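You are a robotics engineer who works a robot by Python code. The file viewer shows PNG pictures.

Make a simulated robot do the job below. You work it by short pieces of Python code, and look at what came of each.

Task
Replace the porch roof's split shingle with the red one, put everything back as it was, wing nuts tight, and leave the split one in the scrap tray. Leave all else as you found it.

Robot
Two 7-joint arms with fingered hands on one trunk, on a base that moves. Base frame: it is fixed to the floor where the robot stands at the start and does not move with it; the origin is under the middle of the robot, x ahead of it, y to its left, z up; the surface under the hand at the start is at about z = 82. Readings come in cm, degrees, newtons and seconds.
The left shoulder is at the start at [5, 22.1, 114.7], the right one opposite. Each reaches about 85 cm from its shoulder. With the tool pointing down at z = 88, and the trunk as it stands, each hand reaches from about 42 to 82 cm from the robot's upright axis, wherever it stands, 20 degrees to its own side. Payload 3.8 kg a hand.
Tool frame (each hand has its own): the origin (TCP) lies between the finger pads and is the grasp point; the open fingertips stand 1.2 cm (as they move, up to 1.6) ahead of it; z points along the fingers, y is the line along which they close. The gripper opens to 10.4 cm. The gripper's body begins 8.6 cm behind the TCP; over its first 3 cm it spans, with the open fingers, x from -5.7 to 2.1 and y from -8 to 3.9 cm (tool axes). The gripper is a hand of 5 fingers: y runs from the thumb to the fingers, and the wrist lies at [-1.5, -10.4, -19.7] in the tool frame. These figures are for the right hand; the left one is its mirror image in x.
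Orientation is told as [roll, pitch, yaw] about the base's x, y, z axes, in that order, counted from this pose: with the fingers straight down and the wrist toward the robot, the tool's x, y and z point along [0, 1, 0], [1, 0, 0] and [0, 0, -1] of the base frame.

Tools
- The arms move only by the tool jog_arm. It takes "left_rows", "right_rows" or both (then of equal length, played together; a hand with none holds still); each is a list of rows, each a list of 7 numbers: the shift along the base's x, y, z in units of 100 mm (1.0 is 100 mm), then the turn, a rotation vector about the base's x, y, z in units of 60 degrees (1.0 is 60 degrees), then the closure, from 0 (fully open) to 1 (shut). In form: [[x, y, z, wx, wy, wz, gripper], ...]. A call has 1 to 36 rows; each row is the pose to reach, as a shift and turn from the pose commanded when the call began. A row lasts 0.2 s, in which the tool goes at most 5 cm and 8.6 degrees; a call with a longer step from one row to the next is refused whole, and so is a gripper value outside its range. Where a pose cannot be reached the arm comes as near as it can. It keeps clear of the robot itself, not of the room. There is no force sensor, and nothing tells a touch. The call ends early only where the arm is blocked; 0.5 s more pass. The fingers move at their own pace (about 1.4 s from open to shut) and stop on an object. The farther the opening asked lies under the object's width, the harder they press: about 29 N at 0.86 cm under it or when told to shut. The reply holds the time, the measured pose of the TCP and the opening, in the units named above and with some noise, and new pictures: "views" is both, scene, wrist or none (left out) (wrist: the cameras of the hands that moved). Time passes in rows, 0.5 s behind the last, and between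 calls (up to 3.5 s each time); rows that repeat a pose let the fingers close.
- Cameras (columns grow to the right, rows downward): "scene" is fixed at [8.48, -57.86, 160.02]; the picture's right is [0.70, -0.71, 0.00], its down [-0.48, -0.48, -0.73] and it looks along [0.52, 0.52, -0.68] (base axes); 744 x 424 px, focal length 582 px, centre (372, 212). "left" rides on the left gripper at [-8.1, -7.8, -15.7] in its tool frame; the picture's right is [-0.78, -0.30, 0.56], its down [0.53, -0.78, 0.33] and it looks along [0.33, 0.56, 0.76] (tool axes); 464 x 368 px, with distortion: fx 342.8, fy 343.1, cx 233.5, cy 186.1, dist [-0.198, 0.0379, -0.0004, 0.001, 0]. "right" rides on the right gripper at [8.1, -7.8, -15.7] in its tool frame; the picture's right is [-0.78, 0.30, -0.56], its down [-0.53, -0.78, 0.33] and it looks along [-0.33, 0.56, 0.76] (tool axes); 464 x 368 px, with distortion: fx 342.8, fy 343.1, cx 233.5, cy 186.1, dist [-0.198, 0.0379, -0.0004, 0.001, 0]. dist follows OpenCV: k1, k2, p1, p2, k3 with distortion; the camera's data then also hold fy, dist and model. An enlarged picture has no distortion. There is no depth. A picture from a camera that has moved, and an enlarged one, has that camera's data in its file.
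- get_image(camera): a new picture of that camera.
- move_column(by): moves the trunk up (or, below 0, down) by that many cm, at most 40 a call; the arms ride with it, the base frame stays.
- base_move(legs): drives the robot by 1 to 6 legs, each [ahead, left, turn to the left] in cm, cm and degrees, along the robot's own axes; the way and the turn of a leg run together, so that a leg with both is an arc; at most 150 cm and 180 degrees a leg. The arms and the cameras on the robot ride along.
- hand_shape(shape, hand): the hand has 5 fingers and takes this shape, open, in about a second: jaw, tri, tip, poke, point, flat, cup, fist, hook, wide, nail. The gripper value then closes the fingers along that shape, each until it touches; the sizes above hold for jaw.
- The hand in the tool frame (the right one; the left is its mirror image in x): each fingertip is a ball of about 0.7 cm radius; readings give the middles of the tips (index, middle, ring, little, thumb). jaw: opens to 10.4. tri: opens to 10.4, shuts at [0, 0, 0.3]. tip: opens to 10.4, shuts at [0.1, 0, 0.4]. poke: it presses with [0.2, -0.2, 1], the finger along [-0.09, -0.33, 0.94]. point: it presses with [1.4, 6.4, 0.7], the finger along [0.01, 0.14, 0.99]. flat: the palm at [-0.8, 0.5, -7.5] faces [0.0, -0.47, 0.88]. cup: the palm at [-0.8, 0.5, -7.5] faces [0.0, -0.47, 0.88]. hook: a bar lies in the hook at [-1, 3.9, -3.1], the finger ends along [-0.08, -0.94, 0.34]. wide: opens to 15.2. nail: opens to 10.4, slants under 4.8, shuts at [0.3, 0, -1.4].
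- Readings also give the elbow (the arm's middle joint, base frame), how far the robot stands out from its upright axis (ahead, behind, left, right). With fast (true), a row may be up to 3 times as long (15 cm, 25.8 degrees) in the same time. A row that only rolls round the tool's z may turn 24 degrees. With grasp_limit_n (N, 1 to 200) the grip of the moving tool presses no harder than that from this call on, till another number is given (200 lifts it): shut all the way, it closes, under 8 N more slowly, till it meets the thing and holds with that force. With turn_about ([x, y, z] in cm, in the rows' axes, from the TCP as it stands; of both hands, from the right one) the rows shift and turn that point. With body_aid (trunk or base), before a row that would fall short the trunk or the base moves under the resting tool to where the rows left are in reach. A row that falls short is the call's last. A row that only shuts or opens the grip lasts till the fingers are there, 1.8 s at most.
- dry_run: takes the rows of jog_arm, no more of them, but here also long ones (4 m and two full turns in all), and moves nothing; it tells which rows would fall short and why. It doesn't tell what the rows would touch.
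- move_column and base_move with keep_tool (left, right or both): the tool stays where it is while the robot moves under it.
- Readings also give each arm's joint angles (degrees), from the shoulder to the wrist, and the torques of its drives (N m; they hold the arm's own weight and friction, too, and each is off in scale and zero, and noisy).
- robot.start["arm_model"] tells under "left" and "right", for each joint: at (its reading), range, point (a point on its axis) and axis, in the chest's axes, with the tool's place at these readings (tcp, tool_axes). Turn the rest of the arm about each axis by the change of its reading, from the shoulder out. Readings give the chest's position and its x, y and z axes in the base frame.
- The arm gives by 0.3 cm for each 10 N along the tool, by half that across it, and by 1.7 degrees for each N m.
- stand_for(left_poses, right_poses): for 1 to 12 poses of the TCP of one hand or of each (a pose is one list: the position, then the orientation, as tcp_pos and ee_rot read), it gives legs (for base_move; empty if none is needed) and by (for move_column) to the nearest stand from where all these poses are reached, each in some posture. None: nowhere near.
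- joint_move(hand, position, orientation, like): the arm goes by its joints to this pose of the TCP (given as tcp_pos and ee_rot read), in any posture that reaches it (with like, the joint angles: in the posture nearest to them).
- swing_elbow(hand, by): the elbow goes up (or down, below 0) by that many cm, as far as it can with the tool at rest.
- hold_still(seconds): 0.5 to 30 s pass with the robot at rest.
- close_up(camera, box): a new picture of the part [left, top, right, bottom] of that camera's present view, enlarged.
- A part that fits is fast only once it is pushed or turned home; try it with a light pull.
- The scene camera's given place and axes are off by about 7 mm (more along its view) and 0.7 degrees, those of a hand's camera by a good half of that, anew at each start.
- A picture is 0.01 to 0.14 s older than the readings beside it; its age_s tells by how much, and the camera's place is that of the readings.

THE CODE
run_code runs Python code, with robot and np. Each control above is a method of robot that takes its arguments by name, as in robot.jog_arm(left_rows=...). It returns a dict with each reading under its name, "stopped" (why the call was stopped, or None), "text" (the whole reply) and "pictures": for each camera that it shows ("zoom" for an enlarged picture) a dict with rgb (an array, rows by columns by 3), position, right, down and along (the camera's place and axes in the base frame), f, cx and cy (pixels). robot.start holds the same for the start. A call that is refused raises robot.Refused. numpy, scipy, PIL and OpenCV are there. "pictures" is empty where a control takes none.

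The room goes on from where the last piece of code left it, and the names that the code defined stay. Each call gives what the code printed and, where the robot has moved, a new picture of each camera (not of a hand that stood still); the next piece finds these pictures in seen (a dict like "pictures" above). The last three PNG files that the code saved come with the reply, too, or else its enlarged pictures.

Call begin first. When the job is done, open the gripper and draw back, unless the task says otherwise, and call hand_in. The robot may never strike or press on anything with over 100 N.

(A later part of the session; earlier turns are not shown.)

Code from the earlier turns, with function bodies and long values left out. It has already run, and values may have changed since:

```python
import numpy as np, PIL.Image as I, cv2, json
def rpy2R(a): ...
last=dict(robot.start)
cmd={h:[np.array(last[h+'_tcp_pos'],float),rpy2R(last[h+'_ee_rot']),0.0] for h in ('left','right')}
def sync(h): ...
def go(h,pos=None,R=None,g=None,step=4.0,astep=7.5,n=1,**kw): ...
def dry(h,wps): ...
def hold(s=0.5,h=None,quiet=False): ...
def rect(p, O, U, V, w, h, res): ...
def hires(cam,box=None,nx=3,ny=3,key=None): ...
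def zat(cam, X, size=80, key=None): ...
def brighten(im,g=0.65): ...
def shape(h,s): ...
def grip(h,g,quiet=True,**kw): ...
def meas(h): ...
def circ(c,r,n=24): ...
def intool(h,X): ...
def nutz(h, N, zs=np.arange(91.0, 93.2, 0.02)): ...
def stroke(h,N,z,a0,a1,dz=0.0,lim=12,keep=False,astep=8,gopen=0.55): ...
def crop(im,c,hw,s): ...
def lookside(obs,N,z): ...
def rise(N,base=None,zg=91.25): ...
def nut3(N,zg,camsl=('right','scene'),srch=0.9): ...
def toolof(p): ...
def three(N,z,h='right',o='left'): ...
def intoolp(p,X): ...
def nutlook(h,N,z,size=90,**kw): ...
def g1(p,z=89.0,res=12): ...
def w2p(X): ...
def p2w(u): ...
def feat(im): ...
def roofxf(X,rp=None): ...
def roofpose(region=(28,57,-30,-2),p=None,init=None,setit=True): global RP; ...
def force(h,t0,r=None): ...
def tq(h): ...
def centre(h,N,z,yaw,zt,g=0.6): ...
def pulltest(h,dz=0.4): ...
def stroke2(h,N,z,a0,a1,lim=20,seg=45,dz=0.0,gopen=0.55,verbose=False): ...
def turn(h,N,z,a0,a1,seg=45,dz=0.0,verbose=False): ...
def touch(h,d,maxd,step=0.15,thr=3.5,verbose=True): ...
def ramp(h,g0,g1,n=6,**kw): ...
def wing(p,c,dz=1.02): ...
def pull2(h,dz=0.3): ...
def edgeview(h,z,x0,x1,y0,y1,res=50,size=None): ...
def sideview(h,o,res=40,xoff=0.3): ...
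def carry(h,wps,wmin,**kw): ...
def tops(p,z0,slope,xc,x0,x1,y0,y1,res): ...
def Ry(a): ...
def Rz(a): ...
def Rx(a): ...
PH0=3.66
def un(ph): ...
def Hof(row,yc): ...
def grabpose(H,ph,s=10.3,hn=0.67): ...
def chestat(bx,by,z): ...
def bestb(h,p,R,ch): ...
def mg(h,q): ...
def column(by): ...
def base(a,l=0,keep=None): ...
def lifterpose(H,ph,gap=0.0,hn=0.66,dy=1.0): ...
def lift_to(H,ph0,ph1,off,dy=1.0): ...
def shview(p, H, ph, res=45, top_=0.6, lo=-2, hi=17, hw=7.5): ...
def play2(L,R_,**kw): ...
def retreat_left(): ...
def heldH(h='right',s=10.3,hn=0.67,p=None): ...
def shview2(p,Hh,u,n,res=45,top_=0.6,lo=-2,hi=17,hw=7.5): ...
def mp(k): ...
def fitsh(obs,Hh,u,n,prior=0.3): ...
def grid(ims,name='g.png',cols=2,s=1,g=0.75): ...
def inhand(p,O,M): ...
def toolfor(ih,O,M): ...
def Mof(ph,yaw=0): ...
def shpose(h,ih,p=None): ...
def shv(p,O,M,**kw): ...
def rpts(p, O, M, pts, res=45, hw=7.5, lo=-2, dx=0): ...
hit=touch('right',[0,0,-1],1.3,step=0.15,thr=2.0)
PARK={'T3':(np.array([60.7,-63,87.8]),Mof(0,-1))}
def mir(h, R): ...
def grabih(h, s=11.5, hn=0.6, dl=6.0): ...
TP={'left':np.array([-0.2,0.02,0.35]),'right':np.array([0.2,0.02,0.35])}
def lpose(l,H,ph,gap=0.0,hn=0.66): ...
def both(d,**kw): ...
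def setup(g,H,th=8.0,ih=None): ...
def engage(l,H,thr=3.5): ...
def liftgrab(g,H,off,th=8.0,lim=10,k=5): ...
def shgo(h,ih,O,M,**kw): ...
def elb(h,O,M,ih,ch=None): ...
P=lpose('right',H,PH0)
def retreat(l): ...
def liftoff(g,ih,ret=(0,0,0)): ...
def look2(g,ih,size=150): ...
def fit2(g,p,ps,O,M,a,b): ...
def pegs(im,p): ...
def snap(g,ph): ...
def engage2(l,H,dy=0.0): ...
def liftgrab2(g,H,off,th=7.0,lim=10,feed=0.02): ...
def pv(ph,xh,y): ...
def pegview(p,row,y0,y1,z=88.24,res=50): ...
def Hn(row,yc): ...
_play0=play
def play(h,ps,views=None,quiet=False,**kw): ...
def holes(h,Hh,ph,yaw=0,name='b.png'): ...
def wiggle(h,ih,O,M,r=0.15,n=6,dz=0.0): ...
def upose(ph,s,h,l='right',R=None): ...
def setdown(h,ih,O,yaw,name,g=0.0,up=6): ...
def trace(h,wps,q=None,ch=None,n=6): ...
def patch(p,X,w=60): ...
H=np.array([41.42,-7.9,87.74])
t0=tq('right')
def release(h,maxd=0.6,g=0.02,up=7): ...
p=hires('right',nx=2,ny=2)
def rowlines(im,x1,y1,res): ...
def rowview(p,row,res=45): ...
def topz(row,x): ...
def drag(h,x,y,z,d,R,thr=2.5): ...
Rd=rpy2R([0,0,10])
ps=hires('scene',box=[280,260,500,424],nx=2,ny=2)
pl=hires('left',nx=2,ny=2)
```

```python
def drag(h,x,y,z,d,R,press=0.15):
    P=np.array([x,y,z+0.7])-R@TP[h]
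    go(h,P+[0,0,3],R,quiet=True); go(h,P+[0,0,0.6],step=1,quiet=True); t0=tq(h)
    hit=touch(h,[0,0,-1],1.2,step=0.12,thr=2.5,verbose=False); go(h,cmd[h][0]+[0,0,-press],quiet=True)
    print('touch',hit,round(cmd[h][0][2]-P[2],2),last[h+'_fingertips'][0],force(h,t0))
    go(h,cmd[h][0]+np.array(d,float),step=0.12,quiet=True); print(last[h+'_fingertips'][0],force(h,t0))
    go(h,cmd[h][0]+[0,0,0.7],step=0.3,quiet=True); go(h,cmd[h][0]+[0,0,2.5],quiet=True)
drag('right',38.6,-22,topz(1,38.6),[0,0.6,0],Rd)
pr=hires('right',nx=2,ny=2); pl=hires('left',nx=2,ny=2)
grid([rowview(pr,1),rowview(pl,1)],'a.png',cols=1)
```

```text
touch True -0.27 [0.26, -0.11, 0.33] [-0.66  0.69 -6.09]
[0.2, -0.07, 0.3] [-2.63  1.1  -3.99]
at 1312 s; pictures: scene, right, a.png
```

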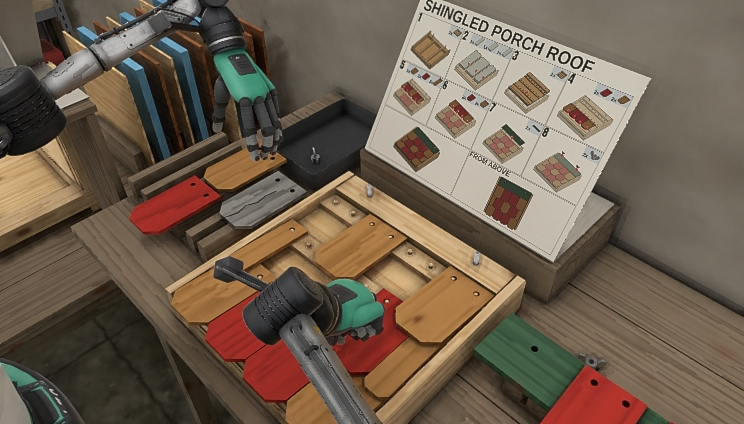

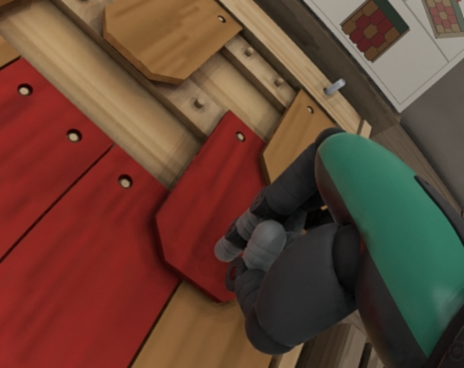

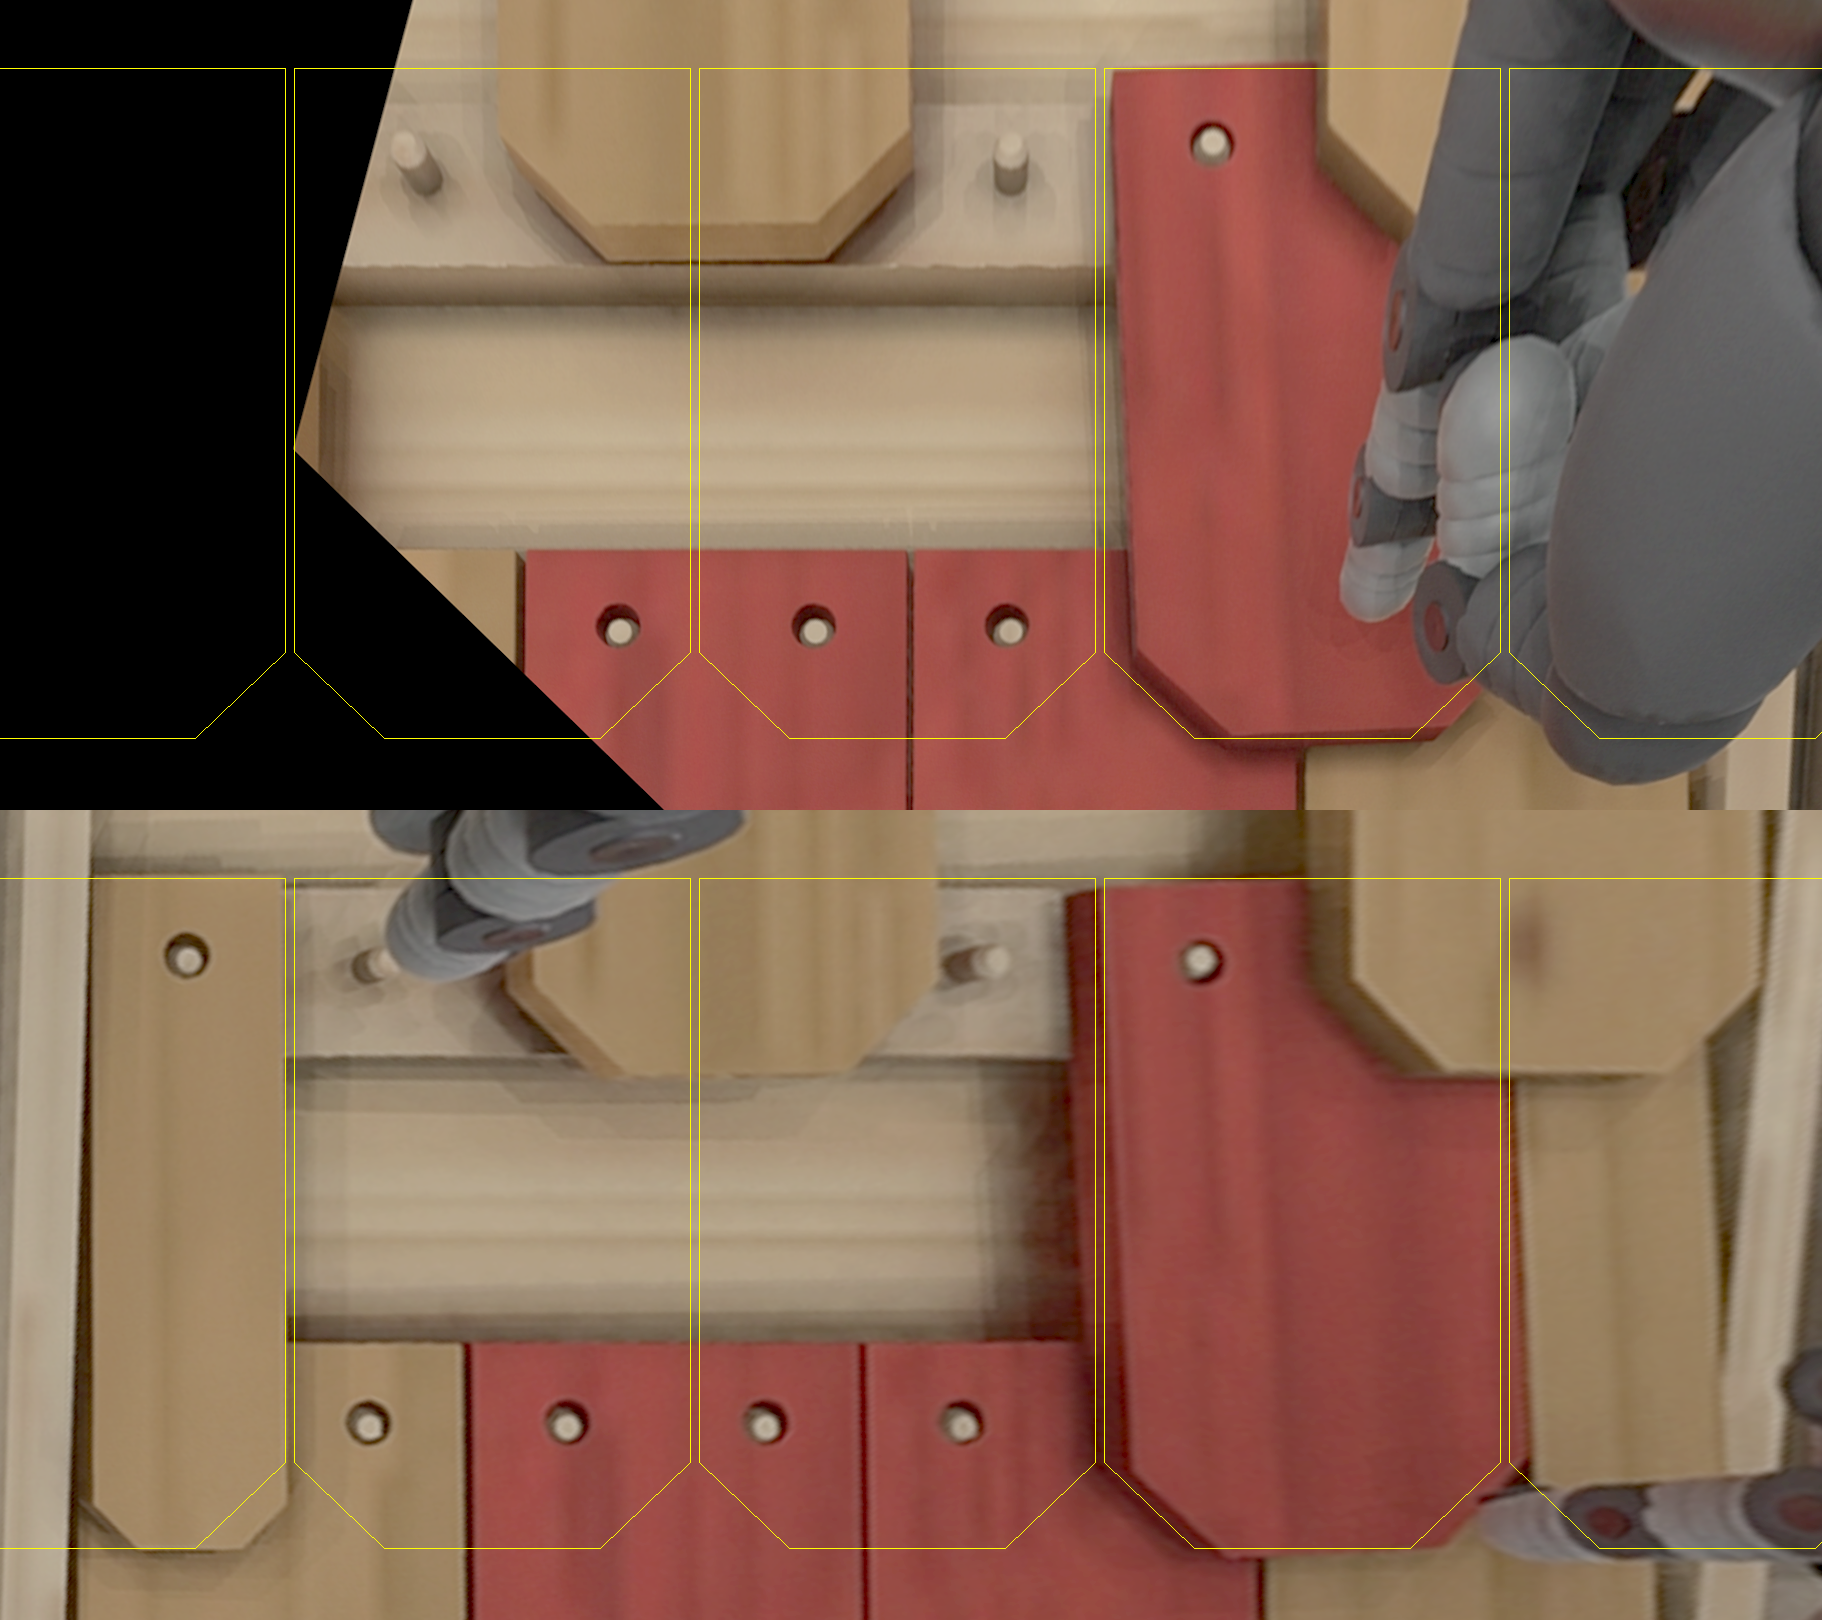

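```python
Rd=Rz(10)@Ry(-40)@rpy2R([0,0,0]); print(Rd[:,2]); print(dry('right',[((38,-28.5,93),Rd)]))
drag('right',38.6,-22,topz(1,38.6),[0,0.65,0],Rd,press=0.1)
pl=hires('left',nx=2,ny=2); i1=rowview(pl,1)
drag('right',38.6,-28.7,topz(1,38.6),[0,0.45,0],Rd,press=0.1)
pl=hires('left',nx=2,ny=2)
grid([i1,rowview(pl,1)],'a.png',cols=1)
```

```text
[ 0.63  0.11 -0.77]
right hand would fall short: row 1 (row 1: joint 4 at its end (1 is at the shoulder); short by 3.4 cm and 20.0 degrees; the last pose is in reach with the trunk moved by 5.0 cm; with body_aid the robot looks for a place from which the rows are in reach)
right fingertips at the last pose, as now bent (base frame): [[38.2, -28.2, 92.9], [34.8, -29.9, 96.4], [34.3, -31.7, 96.8], [34.0, -33.0, 97.3], [35.0, -28.4, 96.0]]
touch True -0.34 [0.22, 0.26, 0.42] [-1.48 -1.66 -2.54]
[0.16, -0.14, 0.16] [-2.31  1.67 -5.03]
WARN: far from command right [ 0.04  4.34 -0.08] elbow angle 144.0
WARN: far from command right [ 0.03  4.52 -0.06] elbow angle 141.1
WARN: far from command right [ 0.02  4.38 -0.09] elbow angle 140.9
WARN: far from command right [0.02 4.39 0.02] elbow angle 140.8
WARN: far from command right [-0.02  4.42  0.04] elbow angle 140.6
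WARN: far from command right [ 0.06  4.35 -0.08] elbow angle 140.2
WARN: far from command right [ 0.08  4.45 -0.02] elbow angle 140.0
WARN: far from command right [0.16 4.51 0.09] elbow angle 139.9
WARN: far from command right [0.2  4.51 0.08] elbow angle 139.8
touch True -0.22 [0.19, 0.14, 0.39] [ 0.13 -0.1  -3.73]
WARN: far from command right [0.17 4.65 0.1 ] elbow angle 139.5
[0.2, 0.12, 0.2] [ 0.49  3.08 -5.94]
WARN: far from command right [ 0.01  4.43 -0.16] elbow angle 140.4
WARN: far from command right [ 0.01  4.52 -0.02] elbow angle 143.6
at 1331 s; pictures: scene, right, a.png
```

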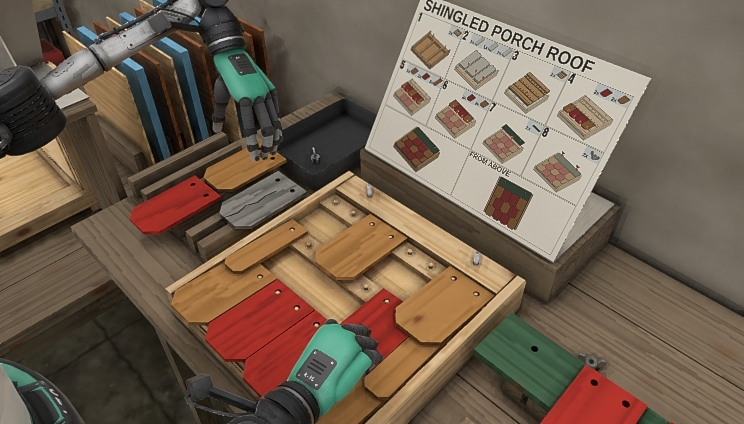

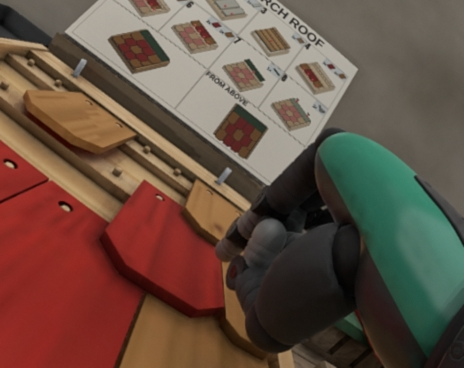

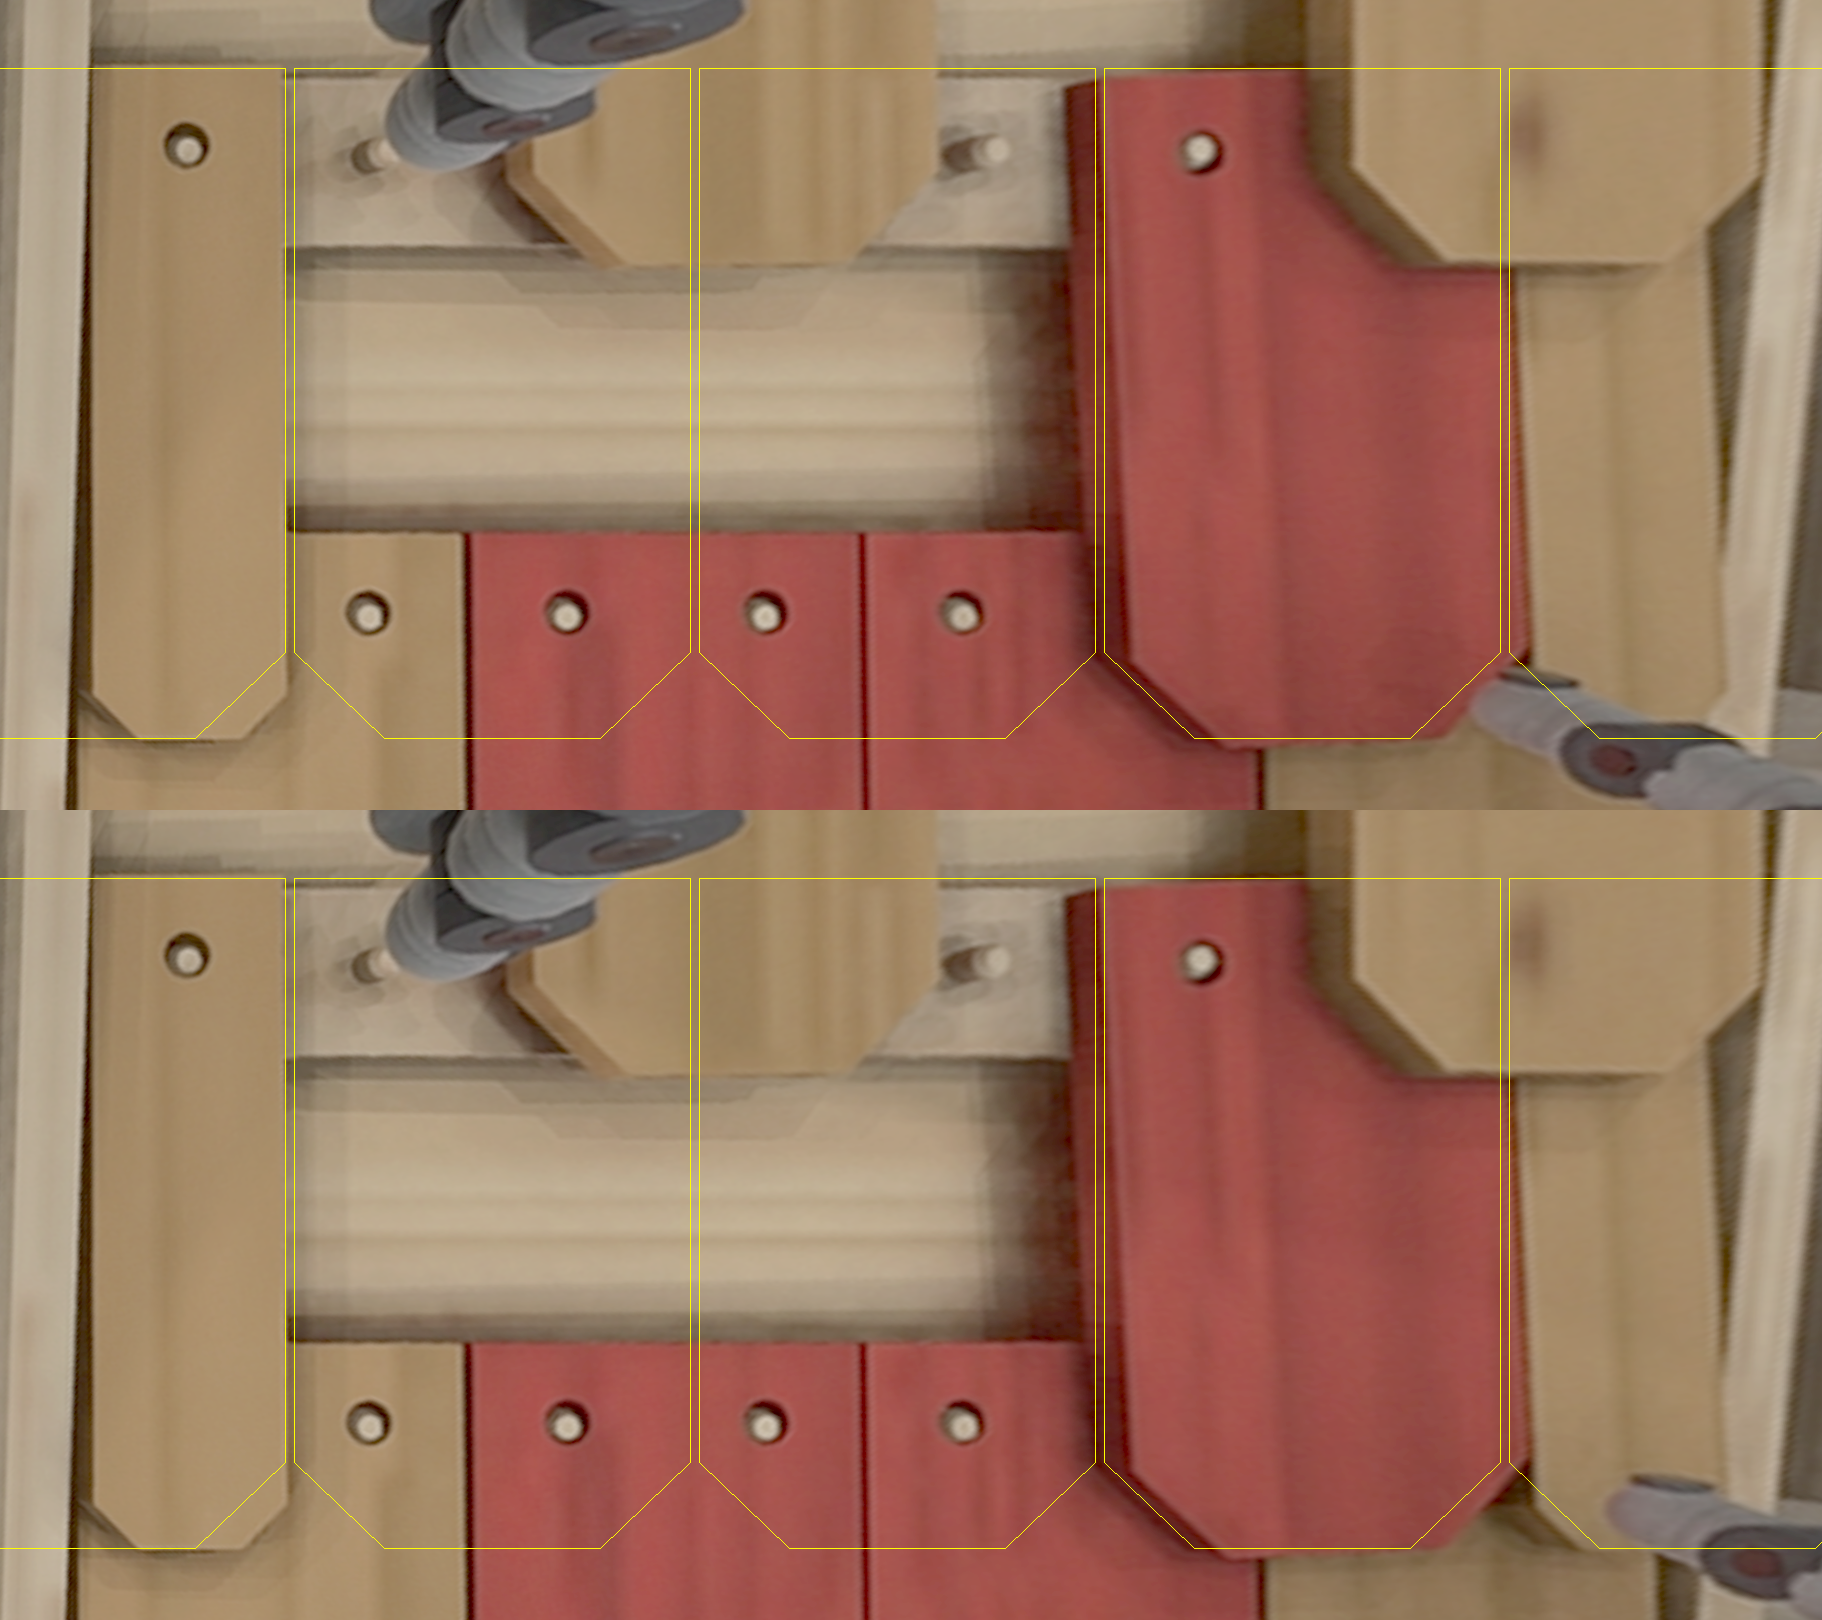

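```python
class Short(Exception): pass
def play(h,ps,views=None,quiet=False,**kw):
    r=_play0(h,ps,views=views,quiet=quiet,**kw)
    e=meas(h)[0]-cmd[h][0]
    if np.linalg.norm(e)>0.9 or r['stopped']:
        sync(h); raise Short(f"{h} off by {e}, stopped={r['stopped']}, q={last[h+'_joint angles']}")
    return r
sync('right'); go('right',cmd['right'][0]+[0,0,2],quiet=True)
Rd=rpy2R([0,0,10]); zb=topz(2,36.9)
P=np.array([36.85,-26.1,zb+0.7])-Rd@TP['right']
go('right',P+[0,0,4],Rd,quiet=True); go('right',P+[0,0,0.9],step=1,quiet=True)
hit=touch('right',[0,0,-1],1.3,step=0.12,thr=2.5,verbose=False); print(hit,cmd['right'][0]-P)
go('right',cmd['right'][0]+[0,0,0.12],quiet=True); t0=tq('right')
pr=hires('right',nx=2,ny=2); i0=rowview(pr,1)
for d in ([0.3,0.2,0],[0.15,0.3,0],[0,0.3,0],[0,0.25,0]):
    go('right',cmd['right'][0]+d,step=0.15,quiet=True); F=force('right',t0); print(cmd['right'][0],F,last['right_fingertips'][0])
    if np.linalg.norm(F[:2])>5: break
pl=hires('left',nx=2,ny=2)
grid([i0,rowview(pl,1)],'a.png',cols=1)
```

```text
Traceback (most recent call last):
  File "code174", line 8, in <module>
    sync('right'); go('right',cmd['right'][0]+[0,0,2],quiet=True)
                   ~~^^^^^^^^^^^^^^^^^^^^^^^^^^^^^^^^^^^^^^^^^^^^
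  File "code4", line 44, in go
    return play(h,mkrows(h,[(pos,R,g,n)],step,astep),**kw)
  File "code174", line 6, in play
    sync(h); raise Short(f"{h} off by {e}, stopped={r['stopped']}, q={last[h+'_joint angles']}")
             ^^^^^^^^^^^^^^^^^^^^^^^^^^^^^^^^^^^^^^^^^^^^^^^^^^^^^^^^^^^^^^^^^^^^^^^^^^^^^^^^^^^
Short: right off by [ 0.15 -0.04 -1.63], stopped=None, q=[52.0, 59.6, -82.3, 143.9, -25.4, -73.2, 86.9]
at 1331 s; pictures: scene, right
```

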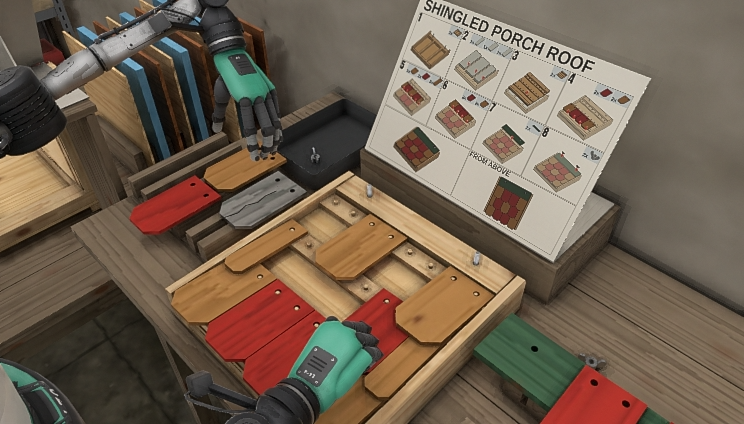

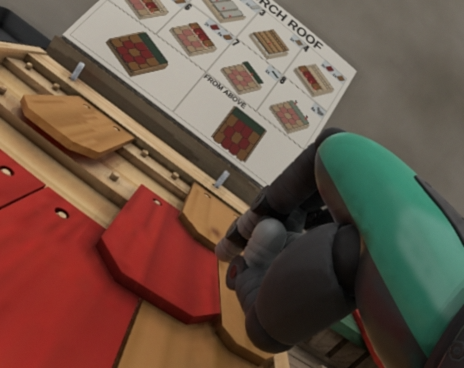

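```python
Rd=rpy2R([0,0,10]); print(dry('right',[(cmd['right'][0]+[2,0,1],Rz(10)@Ry(-25)@rpy2R([0,0,0])),(cmd['right'][0]+[2,0,2],Rd)]))
go('right',cmd['right'][0]+[2,0,1],Rz(10)@Ry(-25)@rpy2R([0,0,0]),quiet=True); go('right',cmd['right'][0]+[0,0,1],Rd,quiet=True); print(last['right_joint angles'])
zb=topz(2,36.9)
P=np.array([36.85,-26.1,zb+0.7])-Rd@TP['right']
go('right',P+[0,0,4],Rd,quiet=True); go('right',P+[0,0,0.9],step=1,quiet=True)
hit=touch('right',[0,0,-1],1.3,step=0.12,thr=2.5,verbose=False); print(hit,cmd['right'][0]-P)
go('right',cmd['right'][0]+[0,0,0.12],quiet=True); t0=tq('right')
pr=hires('right',nx=2,ny=2); i0=rowview(pr,1)
for d in ([0.3,0.2,0],[0.15,0.3,0],[0,0.3,0],[0,0.25,0]):
    go('right',cmd['right'][0]+d,step=0.15,quiet=True); F=force('right',t0); print(cmd['right'][0],F,last['right_fingertips'][0])
    if np.linalg.norm(F[:2])>5: break
pl=hires('left',nx=2,ny=2)
grid([i0,rowview(pl,1)],'a.png',cols=1)
```

```text
every row is in reach
right fingertips at the last pose, as now bent (base frame): [[40.7, -23.8, 95.3], [40.3, -24.9, 100.3], [40.2, -26.5, 101.1], [40.3, -27.8, 101.9], [40.2, -23.4, 99.7]]
[72.2, 48.0, -66.1, 128.6, 45.9, -87.2, 62.4]
True [ 0.   0.  -0.4]
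[ 37.17 -26.1   89.4 ] [ 0.23  0.09 -2.48] [0.23, 0.18, 0.3]
[ 37.32 -25.8   89.4 ] [-1.96  1.7   0.12] [0.27, 0.17, 0.41]
[ 37.32 -25.5   89.4 ] [-0.98  2.33  0.81] [0.28, 0.08, 0.36]
[ 37.32 -25.25  89.4 ] [-2.03  3.36 -0.65] [0.28, 0.08, 0.36]
at 1346 s; pictures: scene, right, a.png
```

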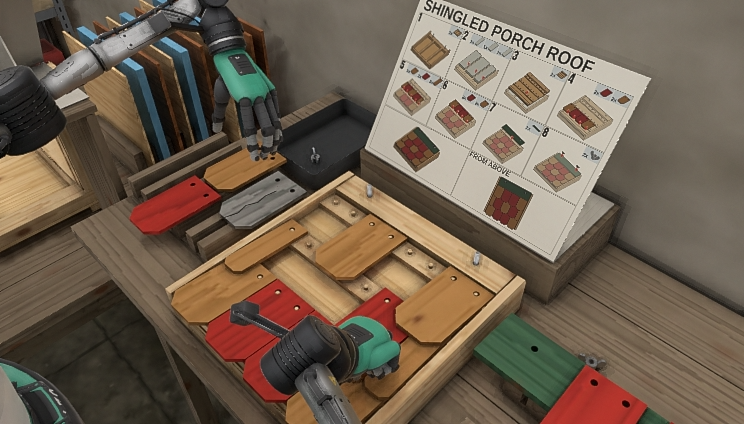

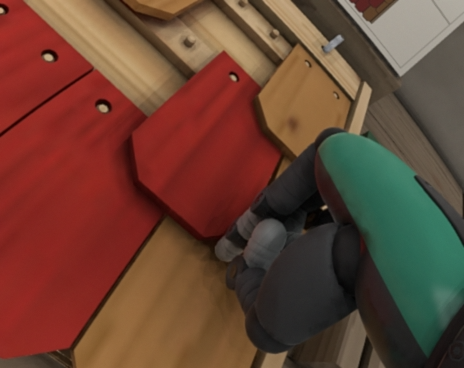

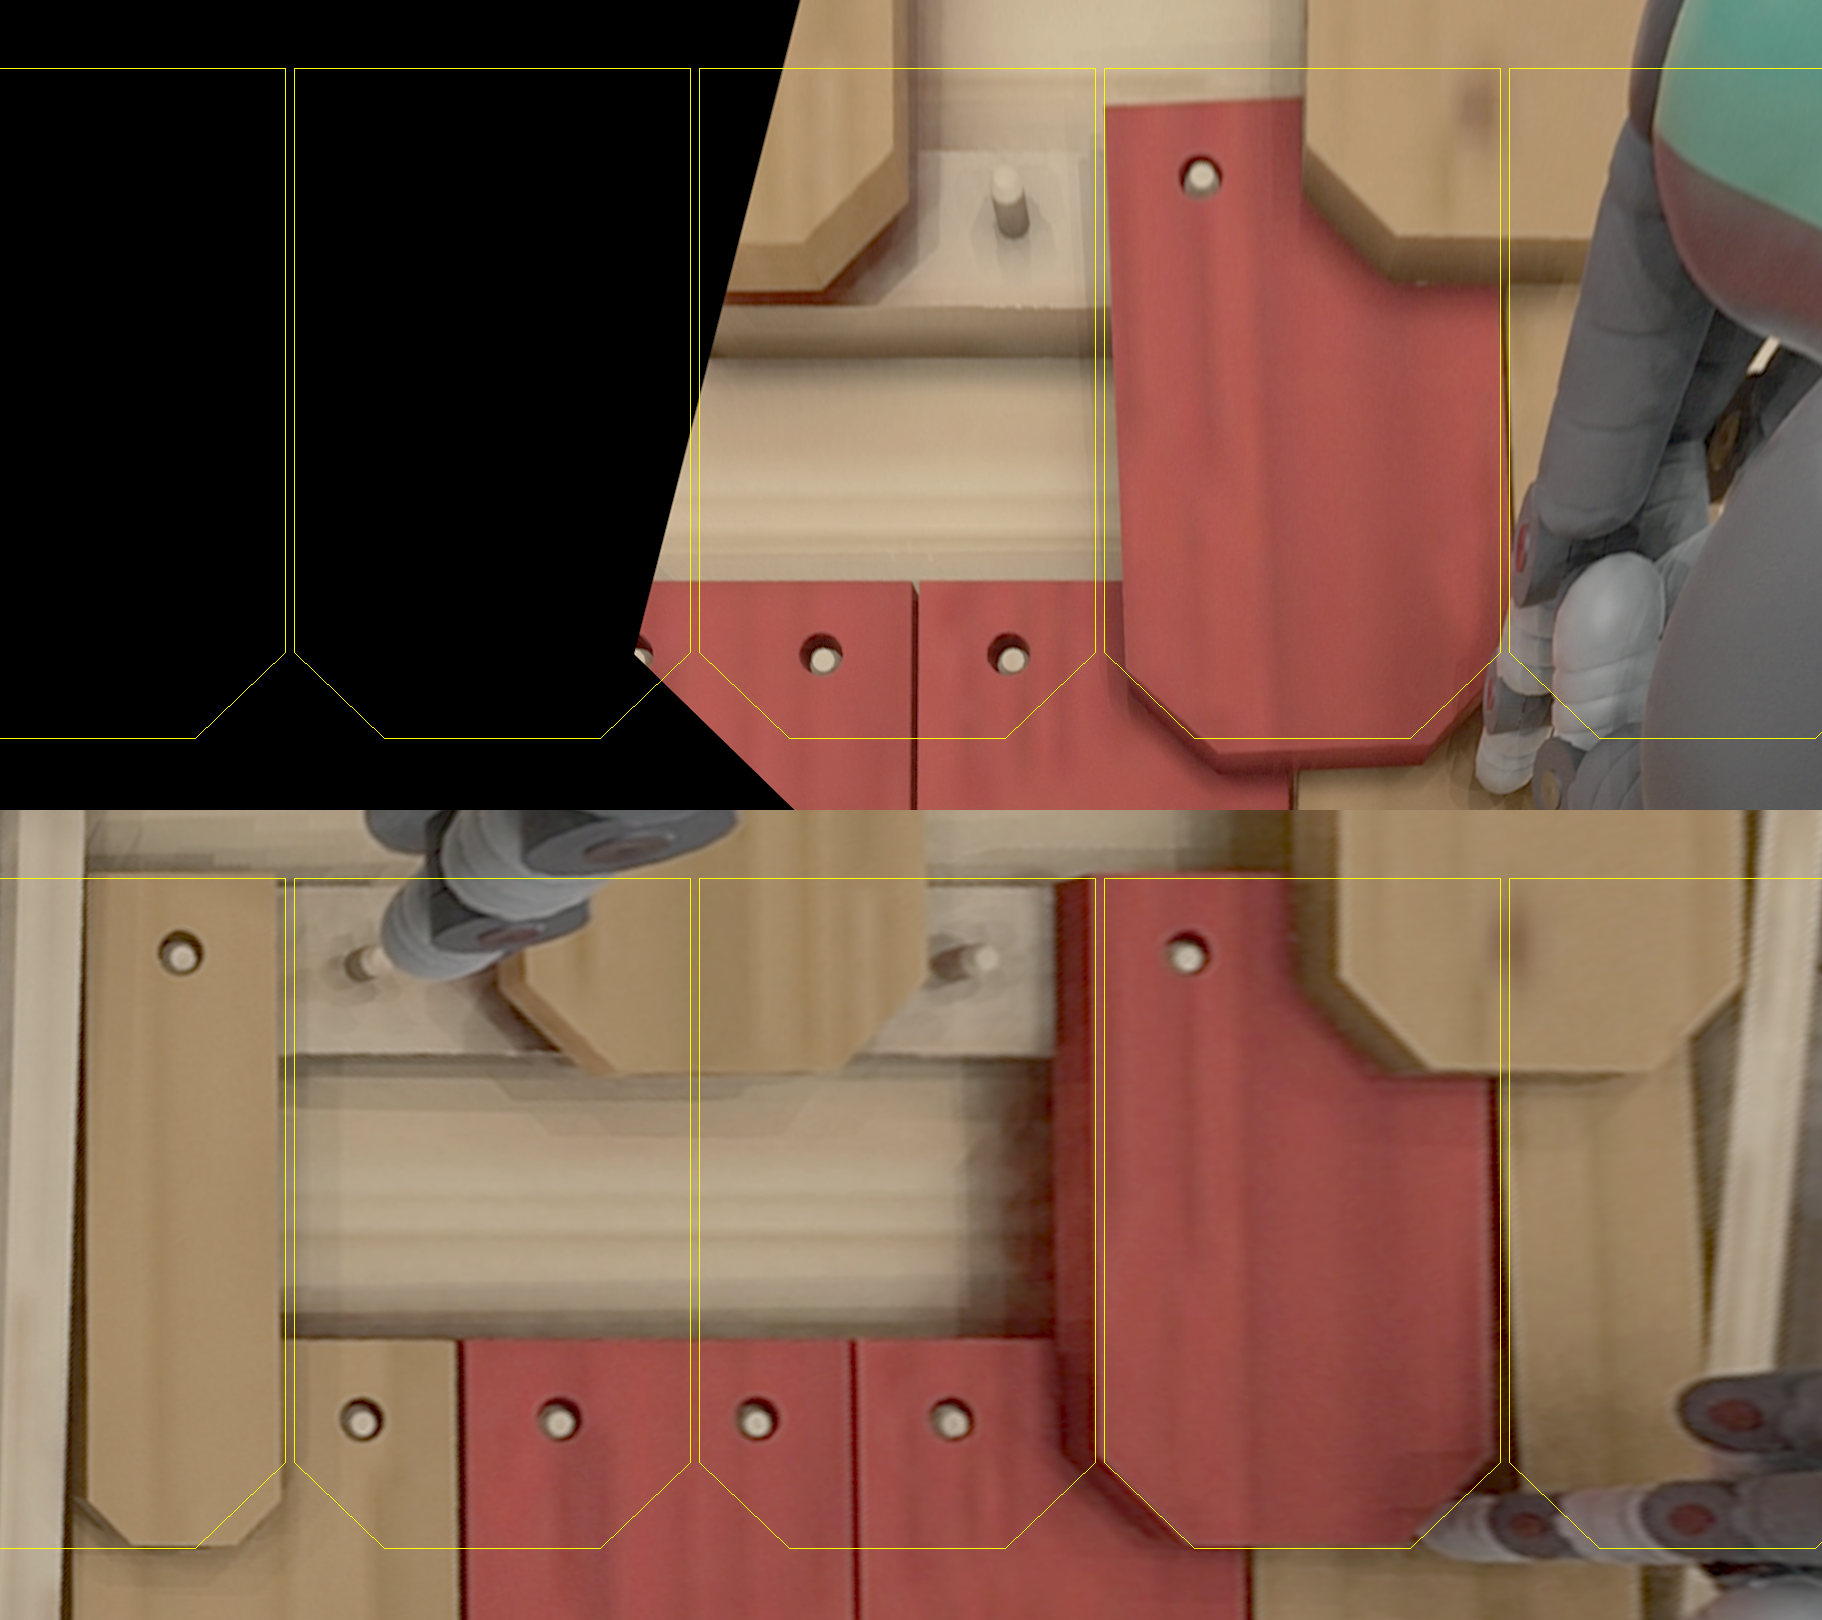

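```python
zf=cmd['right'][0][2]
go('right',cmd['right'][0]+[-0.5,-0.4,0.05],step=0.3,quiet=True); go('right',cmd['right'][0]+[0,0,2.5],quiet=True)
P=np.array([36.15,-30.0,0])-Rd@TP['right']; P[2]=zf+0.1
go('right',P+[0,0,2.5],quiet=True); go('right',P+[0,0,0.9],step=0.8,quiet=True); t0=tq('right'); go('right',P,step=0.2,quiet=True); print(force('right',t0))
for d in ([0.4,0,0],[0.15,0.2,0],[0.05,0.25,0]):
    go('right',cmd['right'][0]+d,step=0.15,quiet=True); F=force('right',t0); print(cmd['right'][0],F,last['right_fingertips'][0])
    if np.linalg.norm(F[:2])>5: break
go('right',cmd['right'][0]+[-0.4,0,0.1],step=0.3,quiet=True); go('right',cmd['right'][0]+[0,0,4],quiet=True)
go('right',(50,-30,104),rpy2R([5,0,80]),quiet=True); shape('right','jaw'); hold(0.5,quiet=True)
ps=hires('scene',box=[150,190,540,424],nx=2,ny=2); pr=hires('right',nx=2,ny=2)
grid([rowview(ps,1),rowview(pr,1)],'a.png',cols=1)
```

```text
[-2.42 -1.12 -1.77]
[ 36.57 -30.2   89.5 ] [0.17 0.35 0.02] [0.28, -0.19, 0.18]
[ 36.72 -30.    89.5 ] [ 0.48 -0.43  1.74] [0.27, -0.26, 0.17]
[ 36.77 -29.75  89.5 ] [1.95 0.1  1.2 ] [0.24, -0.36, 0.22]
at 1359 s; pictures: scene, right, a.png
```

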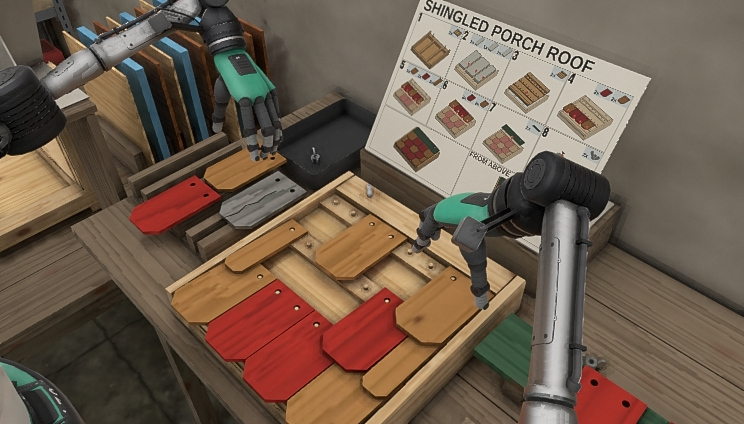

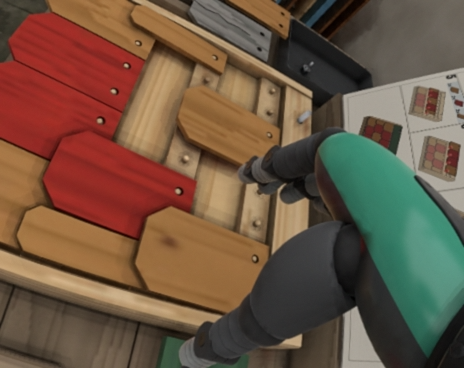

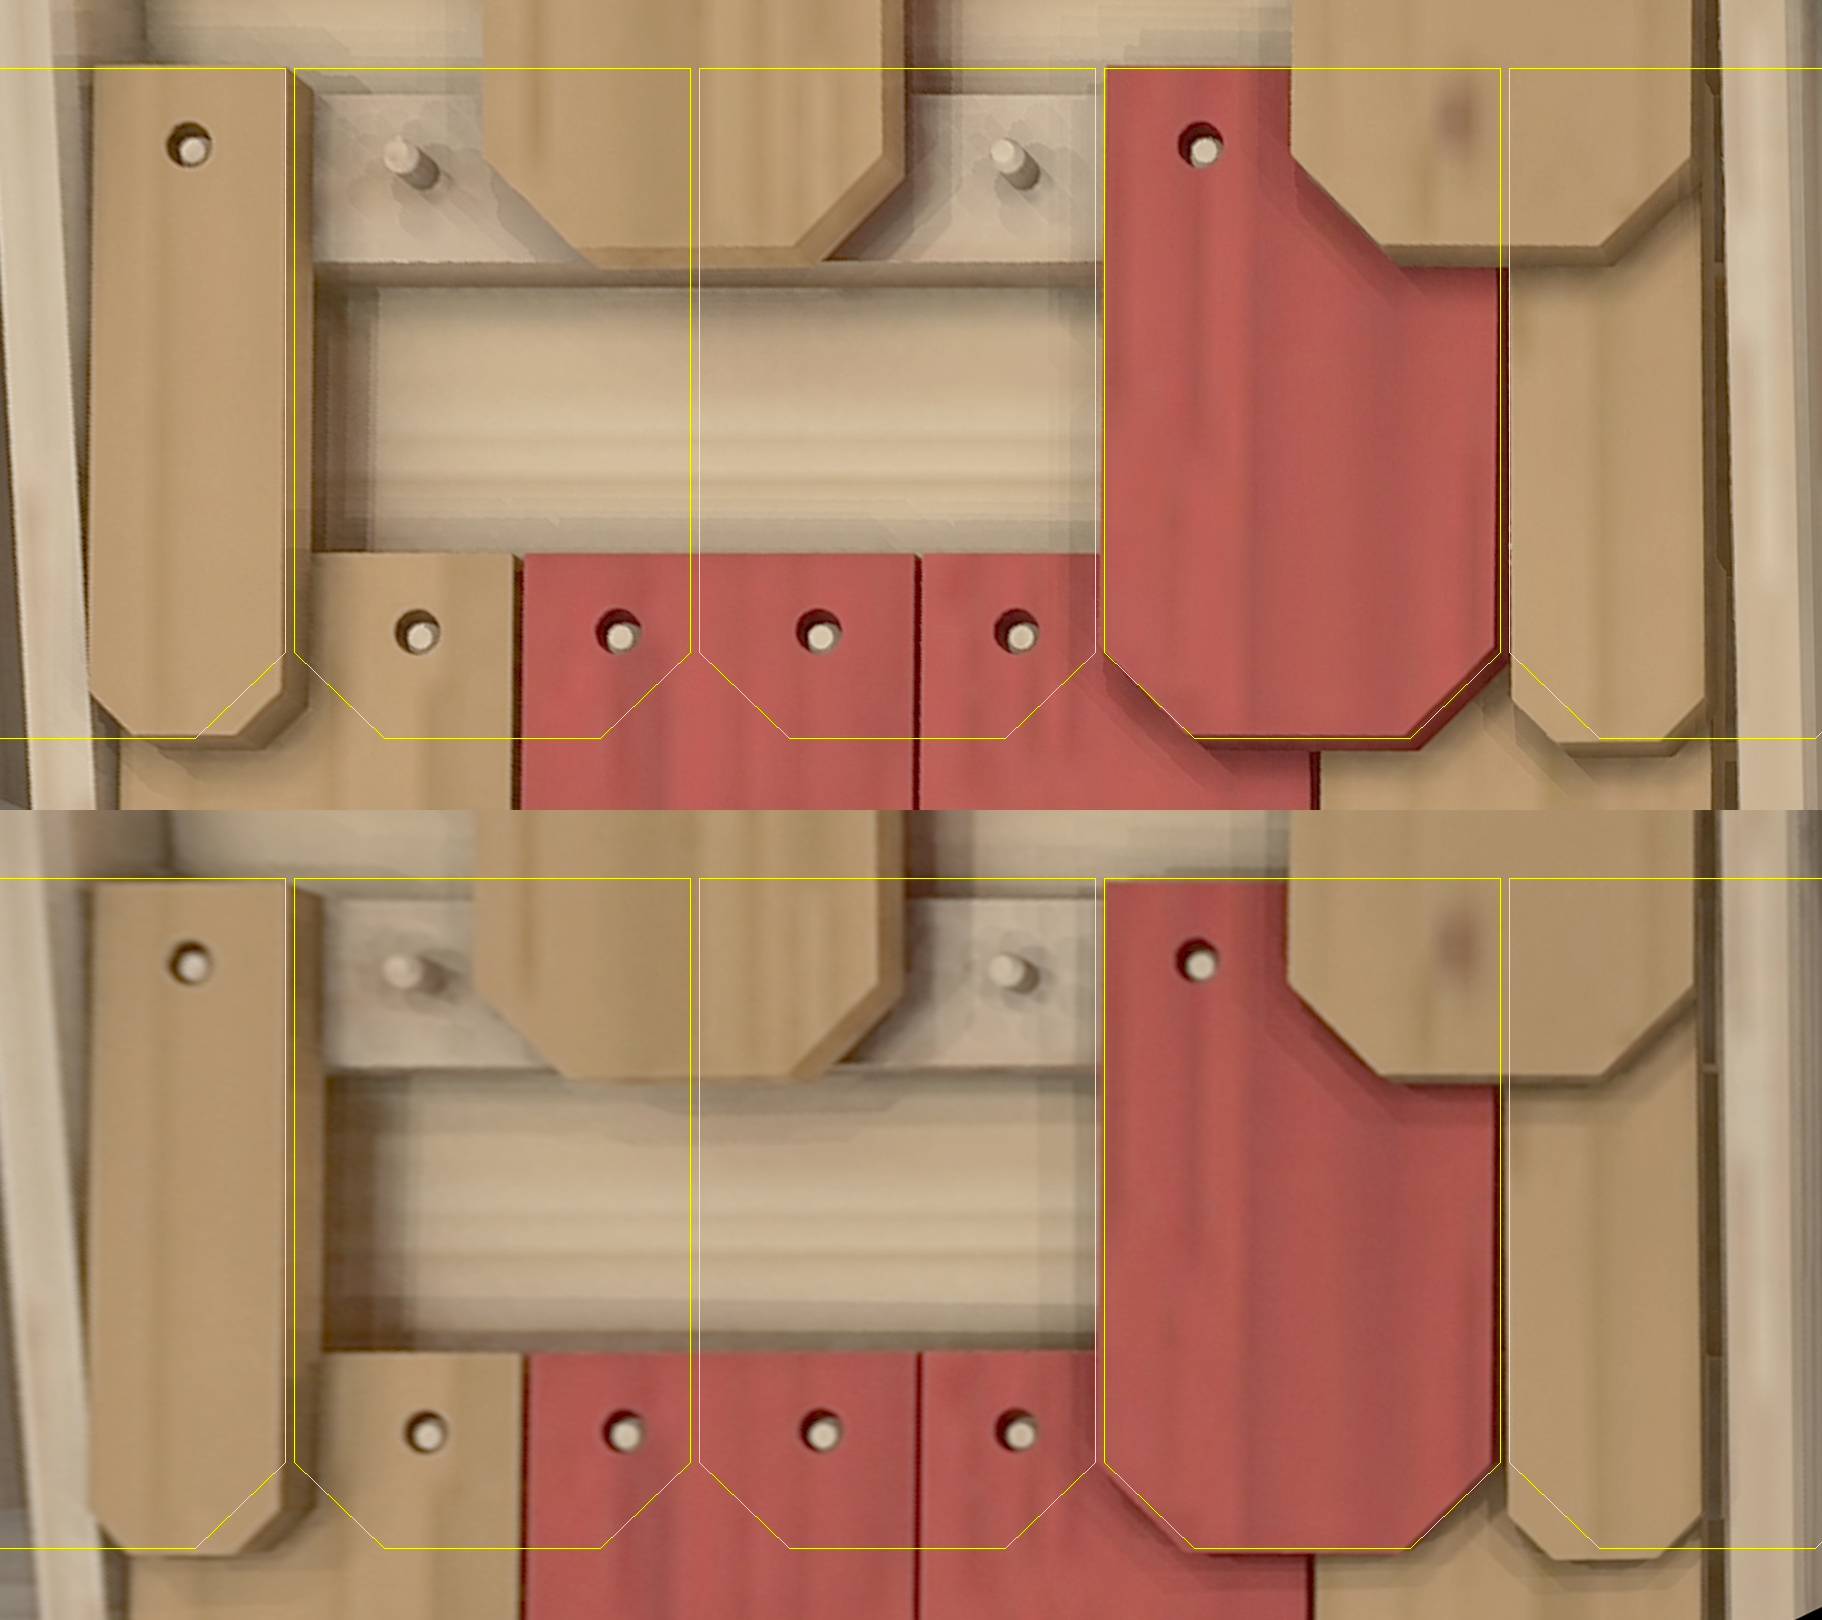

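```python
def approach(h,O,M,ih,g=0.03,up=6):
    P,R=toolfor(ih,O,M)
    go(h,P+[0,0,up],R,g=g,quiet=True,step=3); go(h,P+[0,0,1.6],step=1.5,quiet=True); t0=tq(h)
    for dz in (0.9,0.4,0.0):
        go(h,P+[0,0,dz],step=0.4,quiet=True); F=force(h,t0)
        if F[2]<-5: print('contact at',dz); break
    hold(0.5,quiet=True); p=hires(h,nx=2,ny=2); print('F',F,'err',meas(h)[0]-P,'cam',toolof(p)[0]-P,last[h+'_elbow'],last[h+'_joint angles'][3])
    ps=zat('scene',O+7*M[:,0],150)
    grid([shv(p,O,M),shv(ps,O,M)],'a.png'); return p
def closelift(h,ih,lim=12,up=3.0):
    r=play(h,[(cmd[h][0],cmd[h][1],1.0)]*6,quiet=True,grasp_limit_n=lim); print(r[h+'_grip_width'],r[h+'_fingertips'])
    if not 8.0<r[h+'_grip_width']<9.4: raise Short('no hold')
    P0=cmd[h][0].copy(); go(h,P0+[0,0,0.9],step=0.3,quiet=True); go(h,P0+[0,0,up],step=0.8,quiet=True); hold(0.5,quiet=True); print(last[h+'_grip_width'])
    return look2(h,ih)
ihg=grabih('right',s=10.8,hn=0.62,dl=3.5)
p=approach('right',*PARK['M3'],ihg)
```

```text
F [-0.31  0.67  0.07] err [-0.09 -0.03  0.15] cam [-0.06  0.02  0.15] [27.89, -37.01, 108.01] 47.5
at 1365 s; pictures: scene, right, a.png
```

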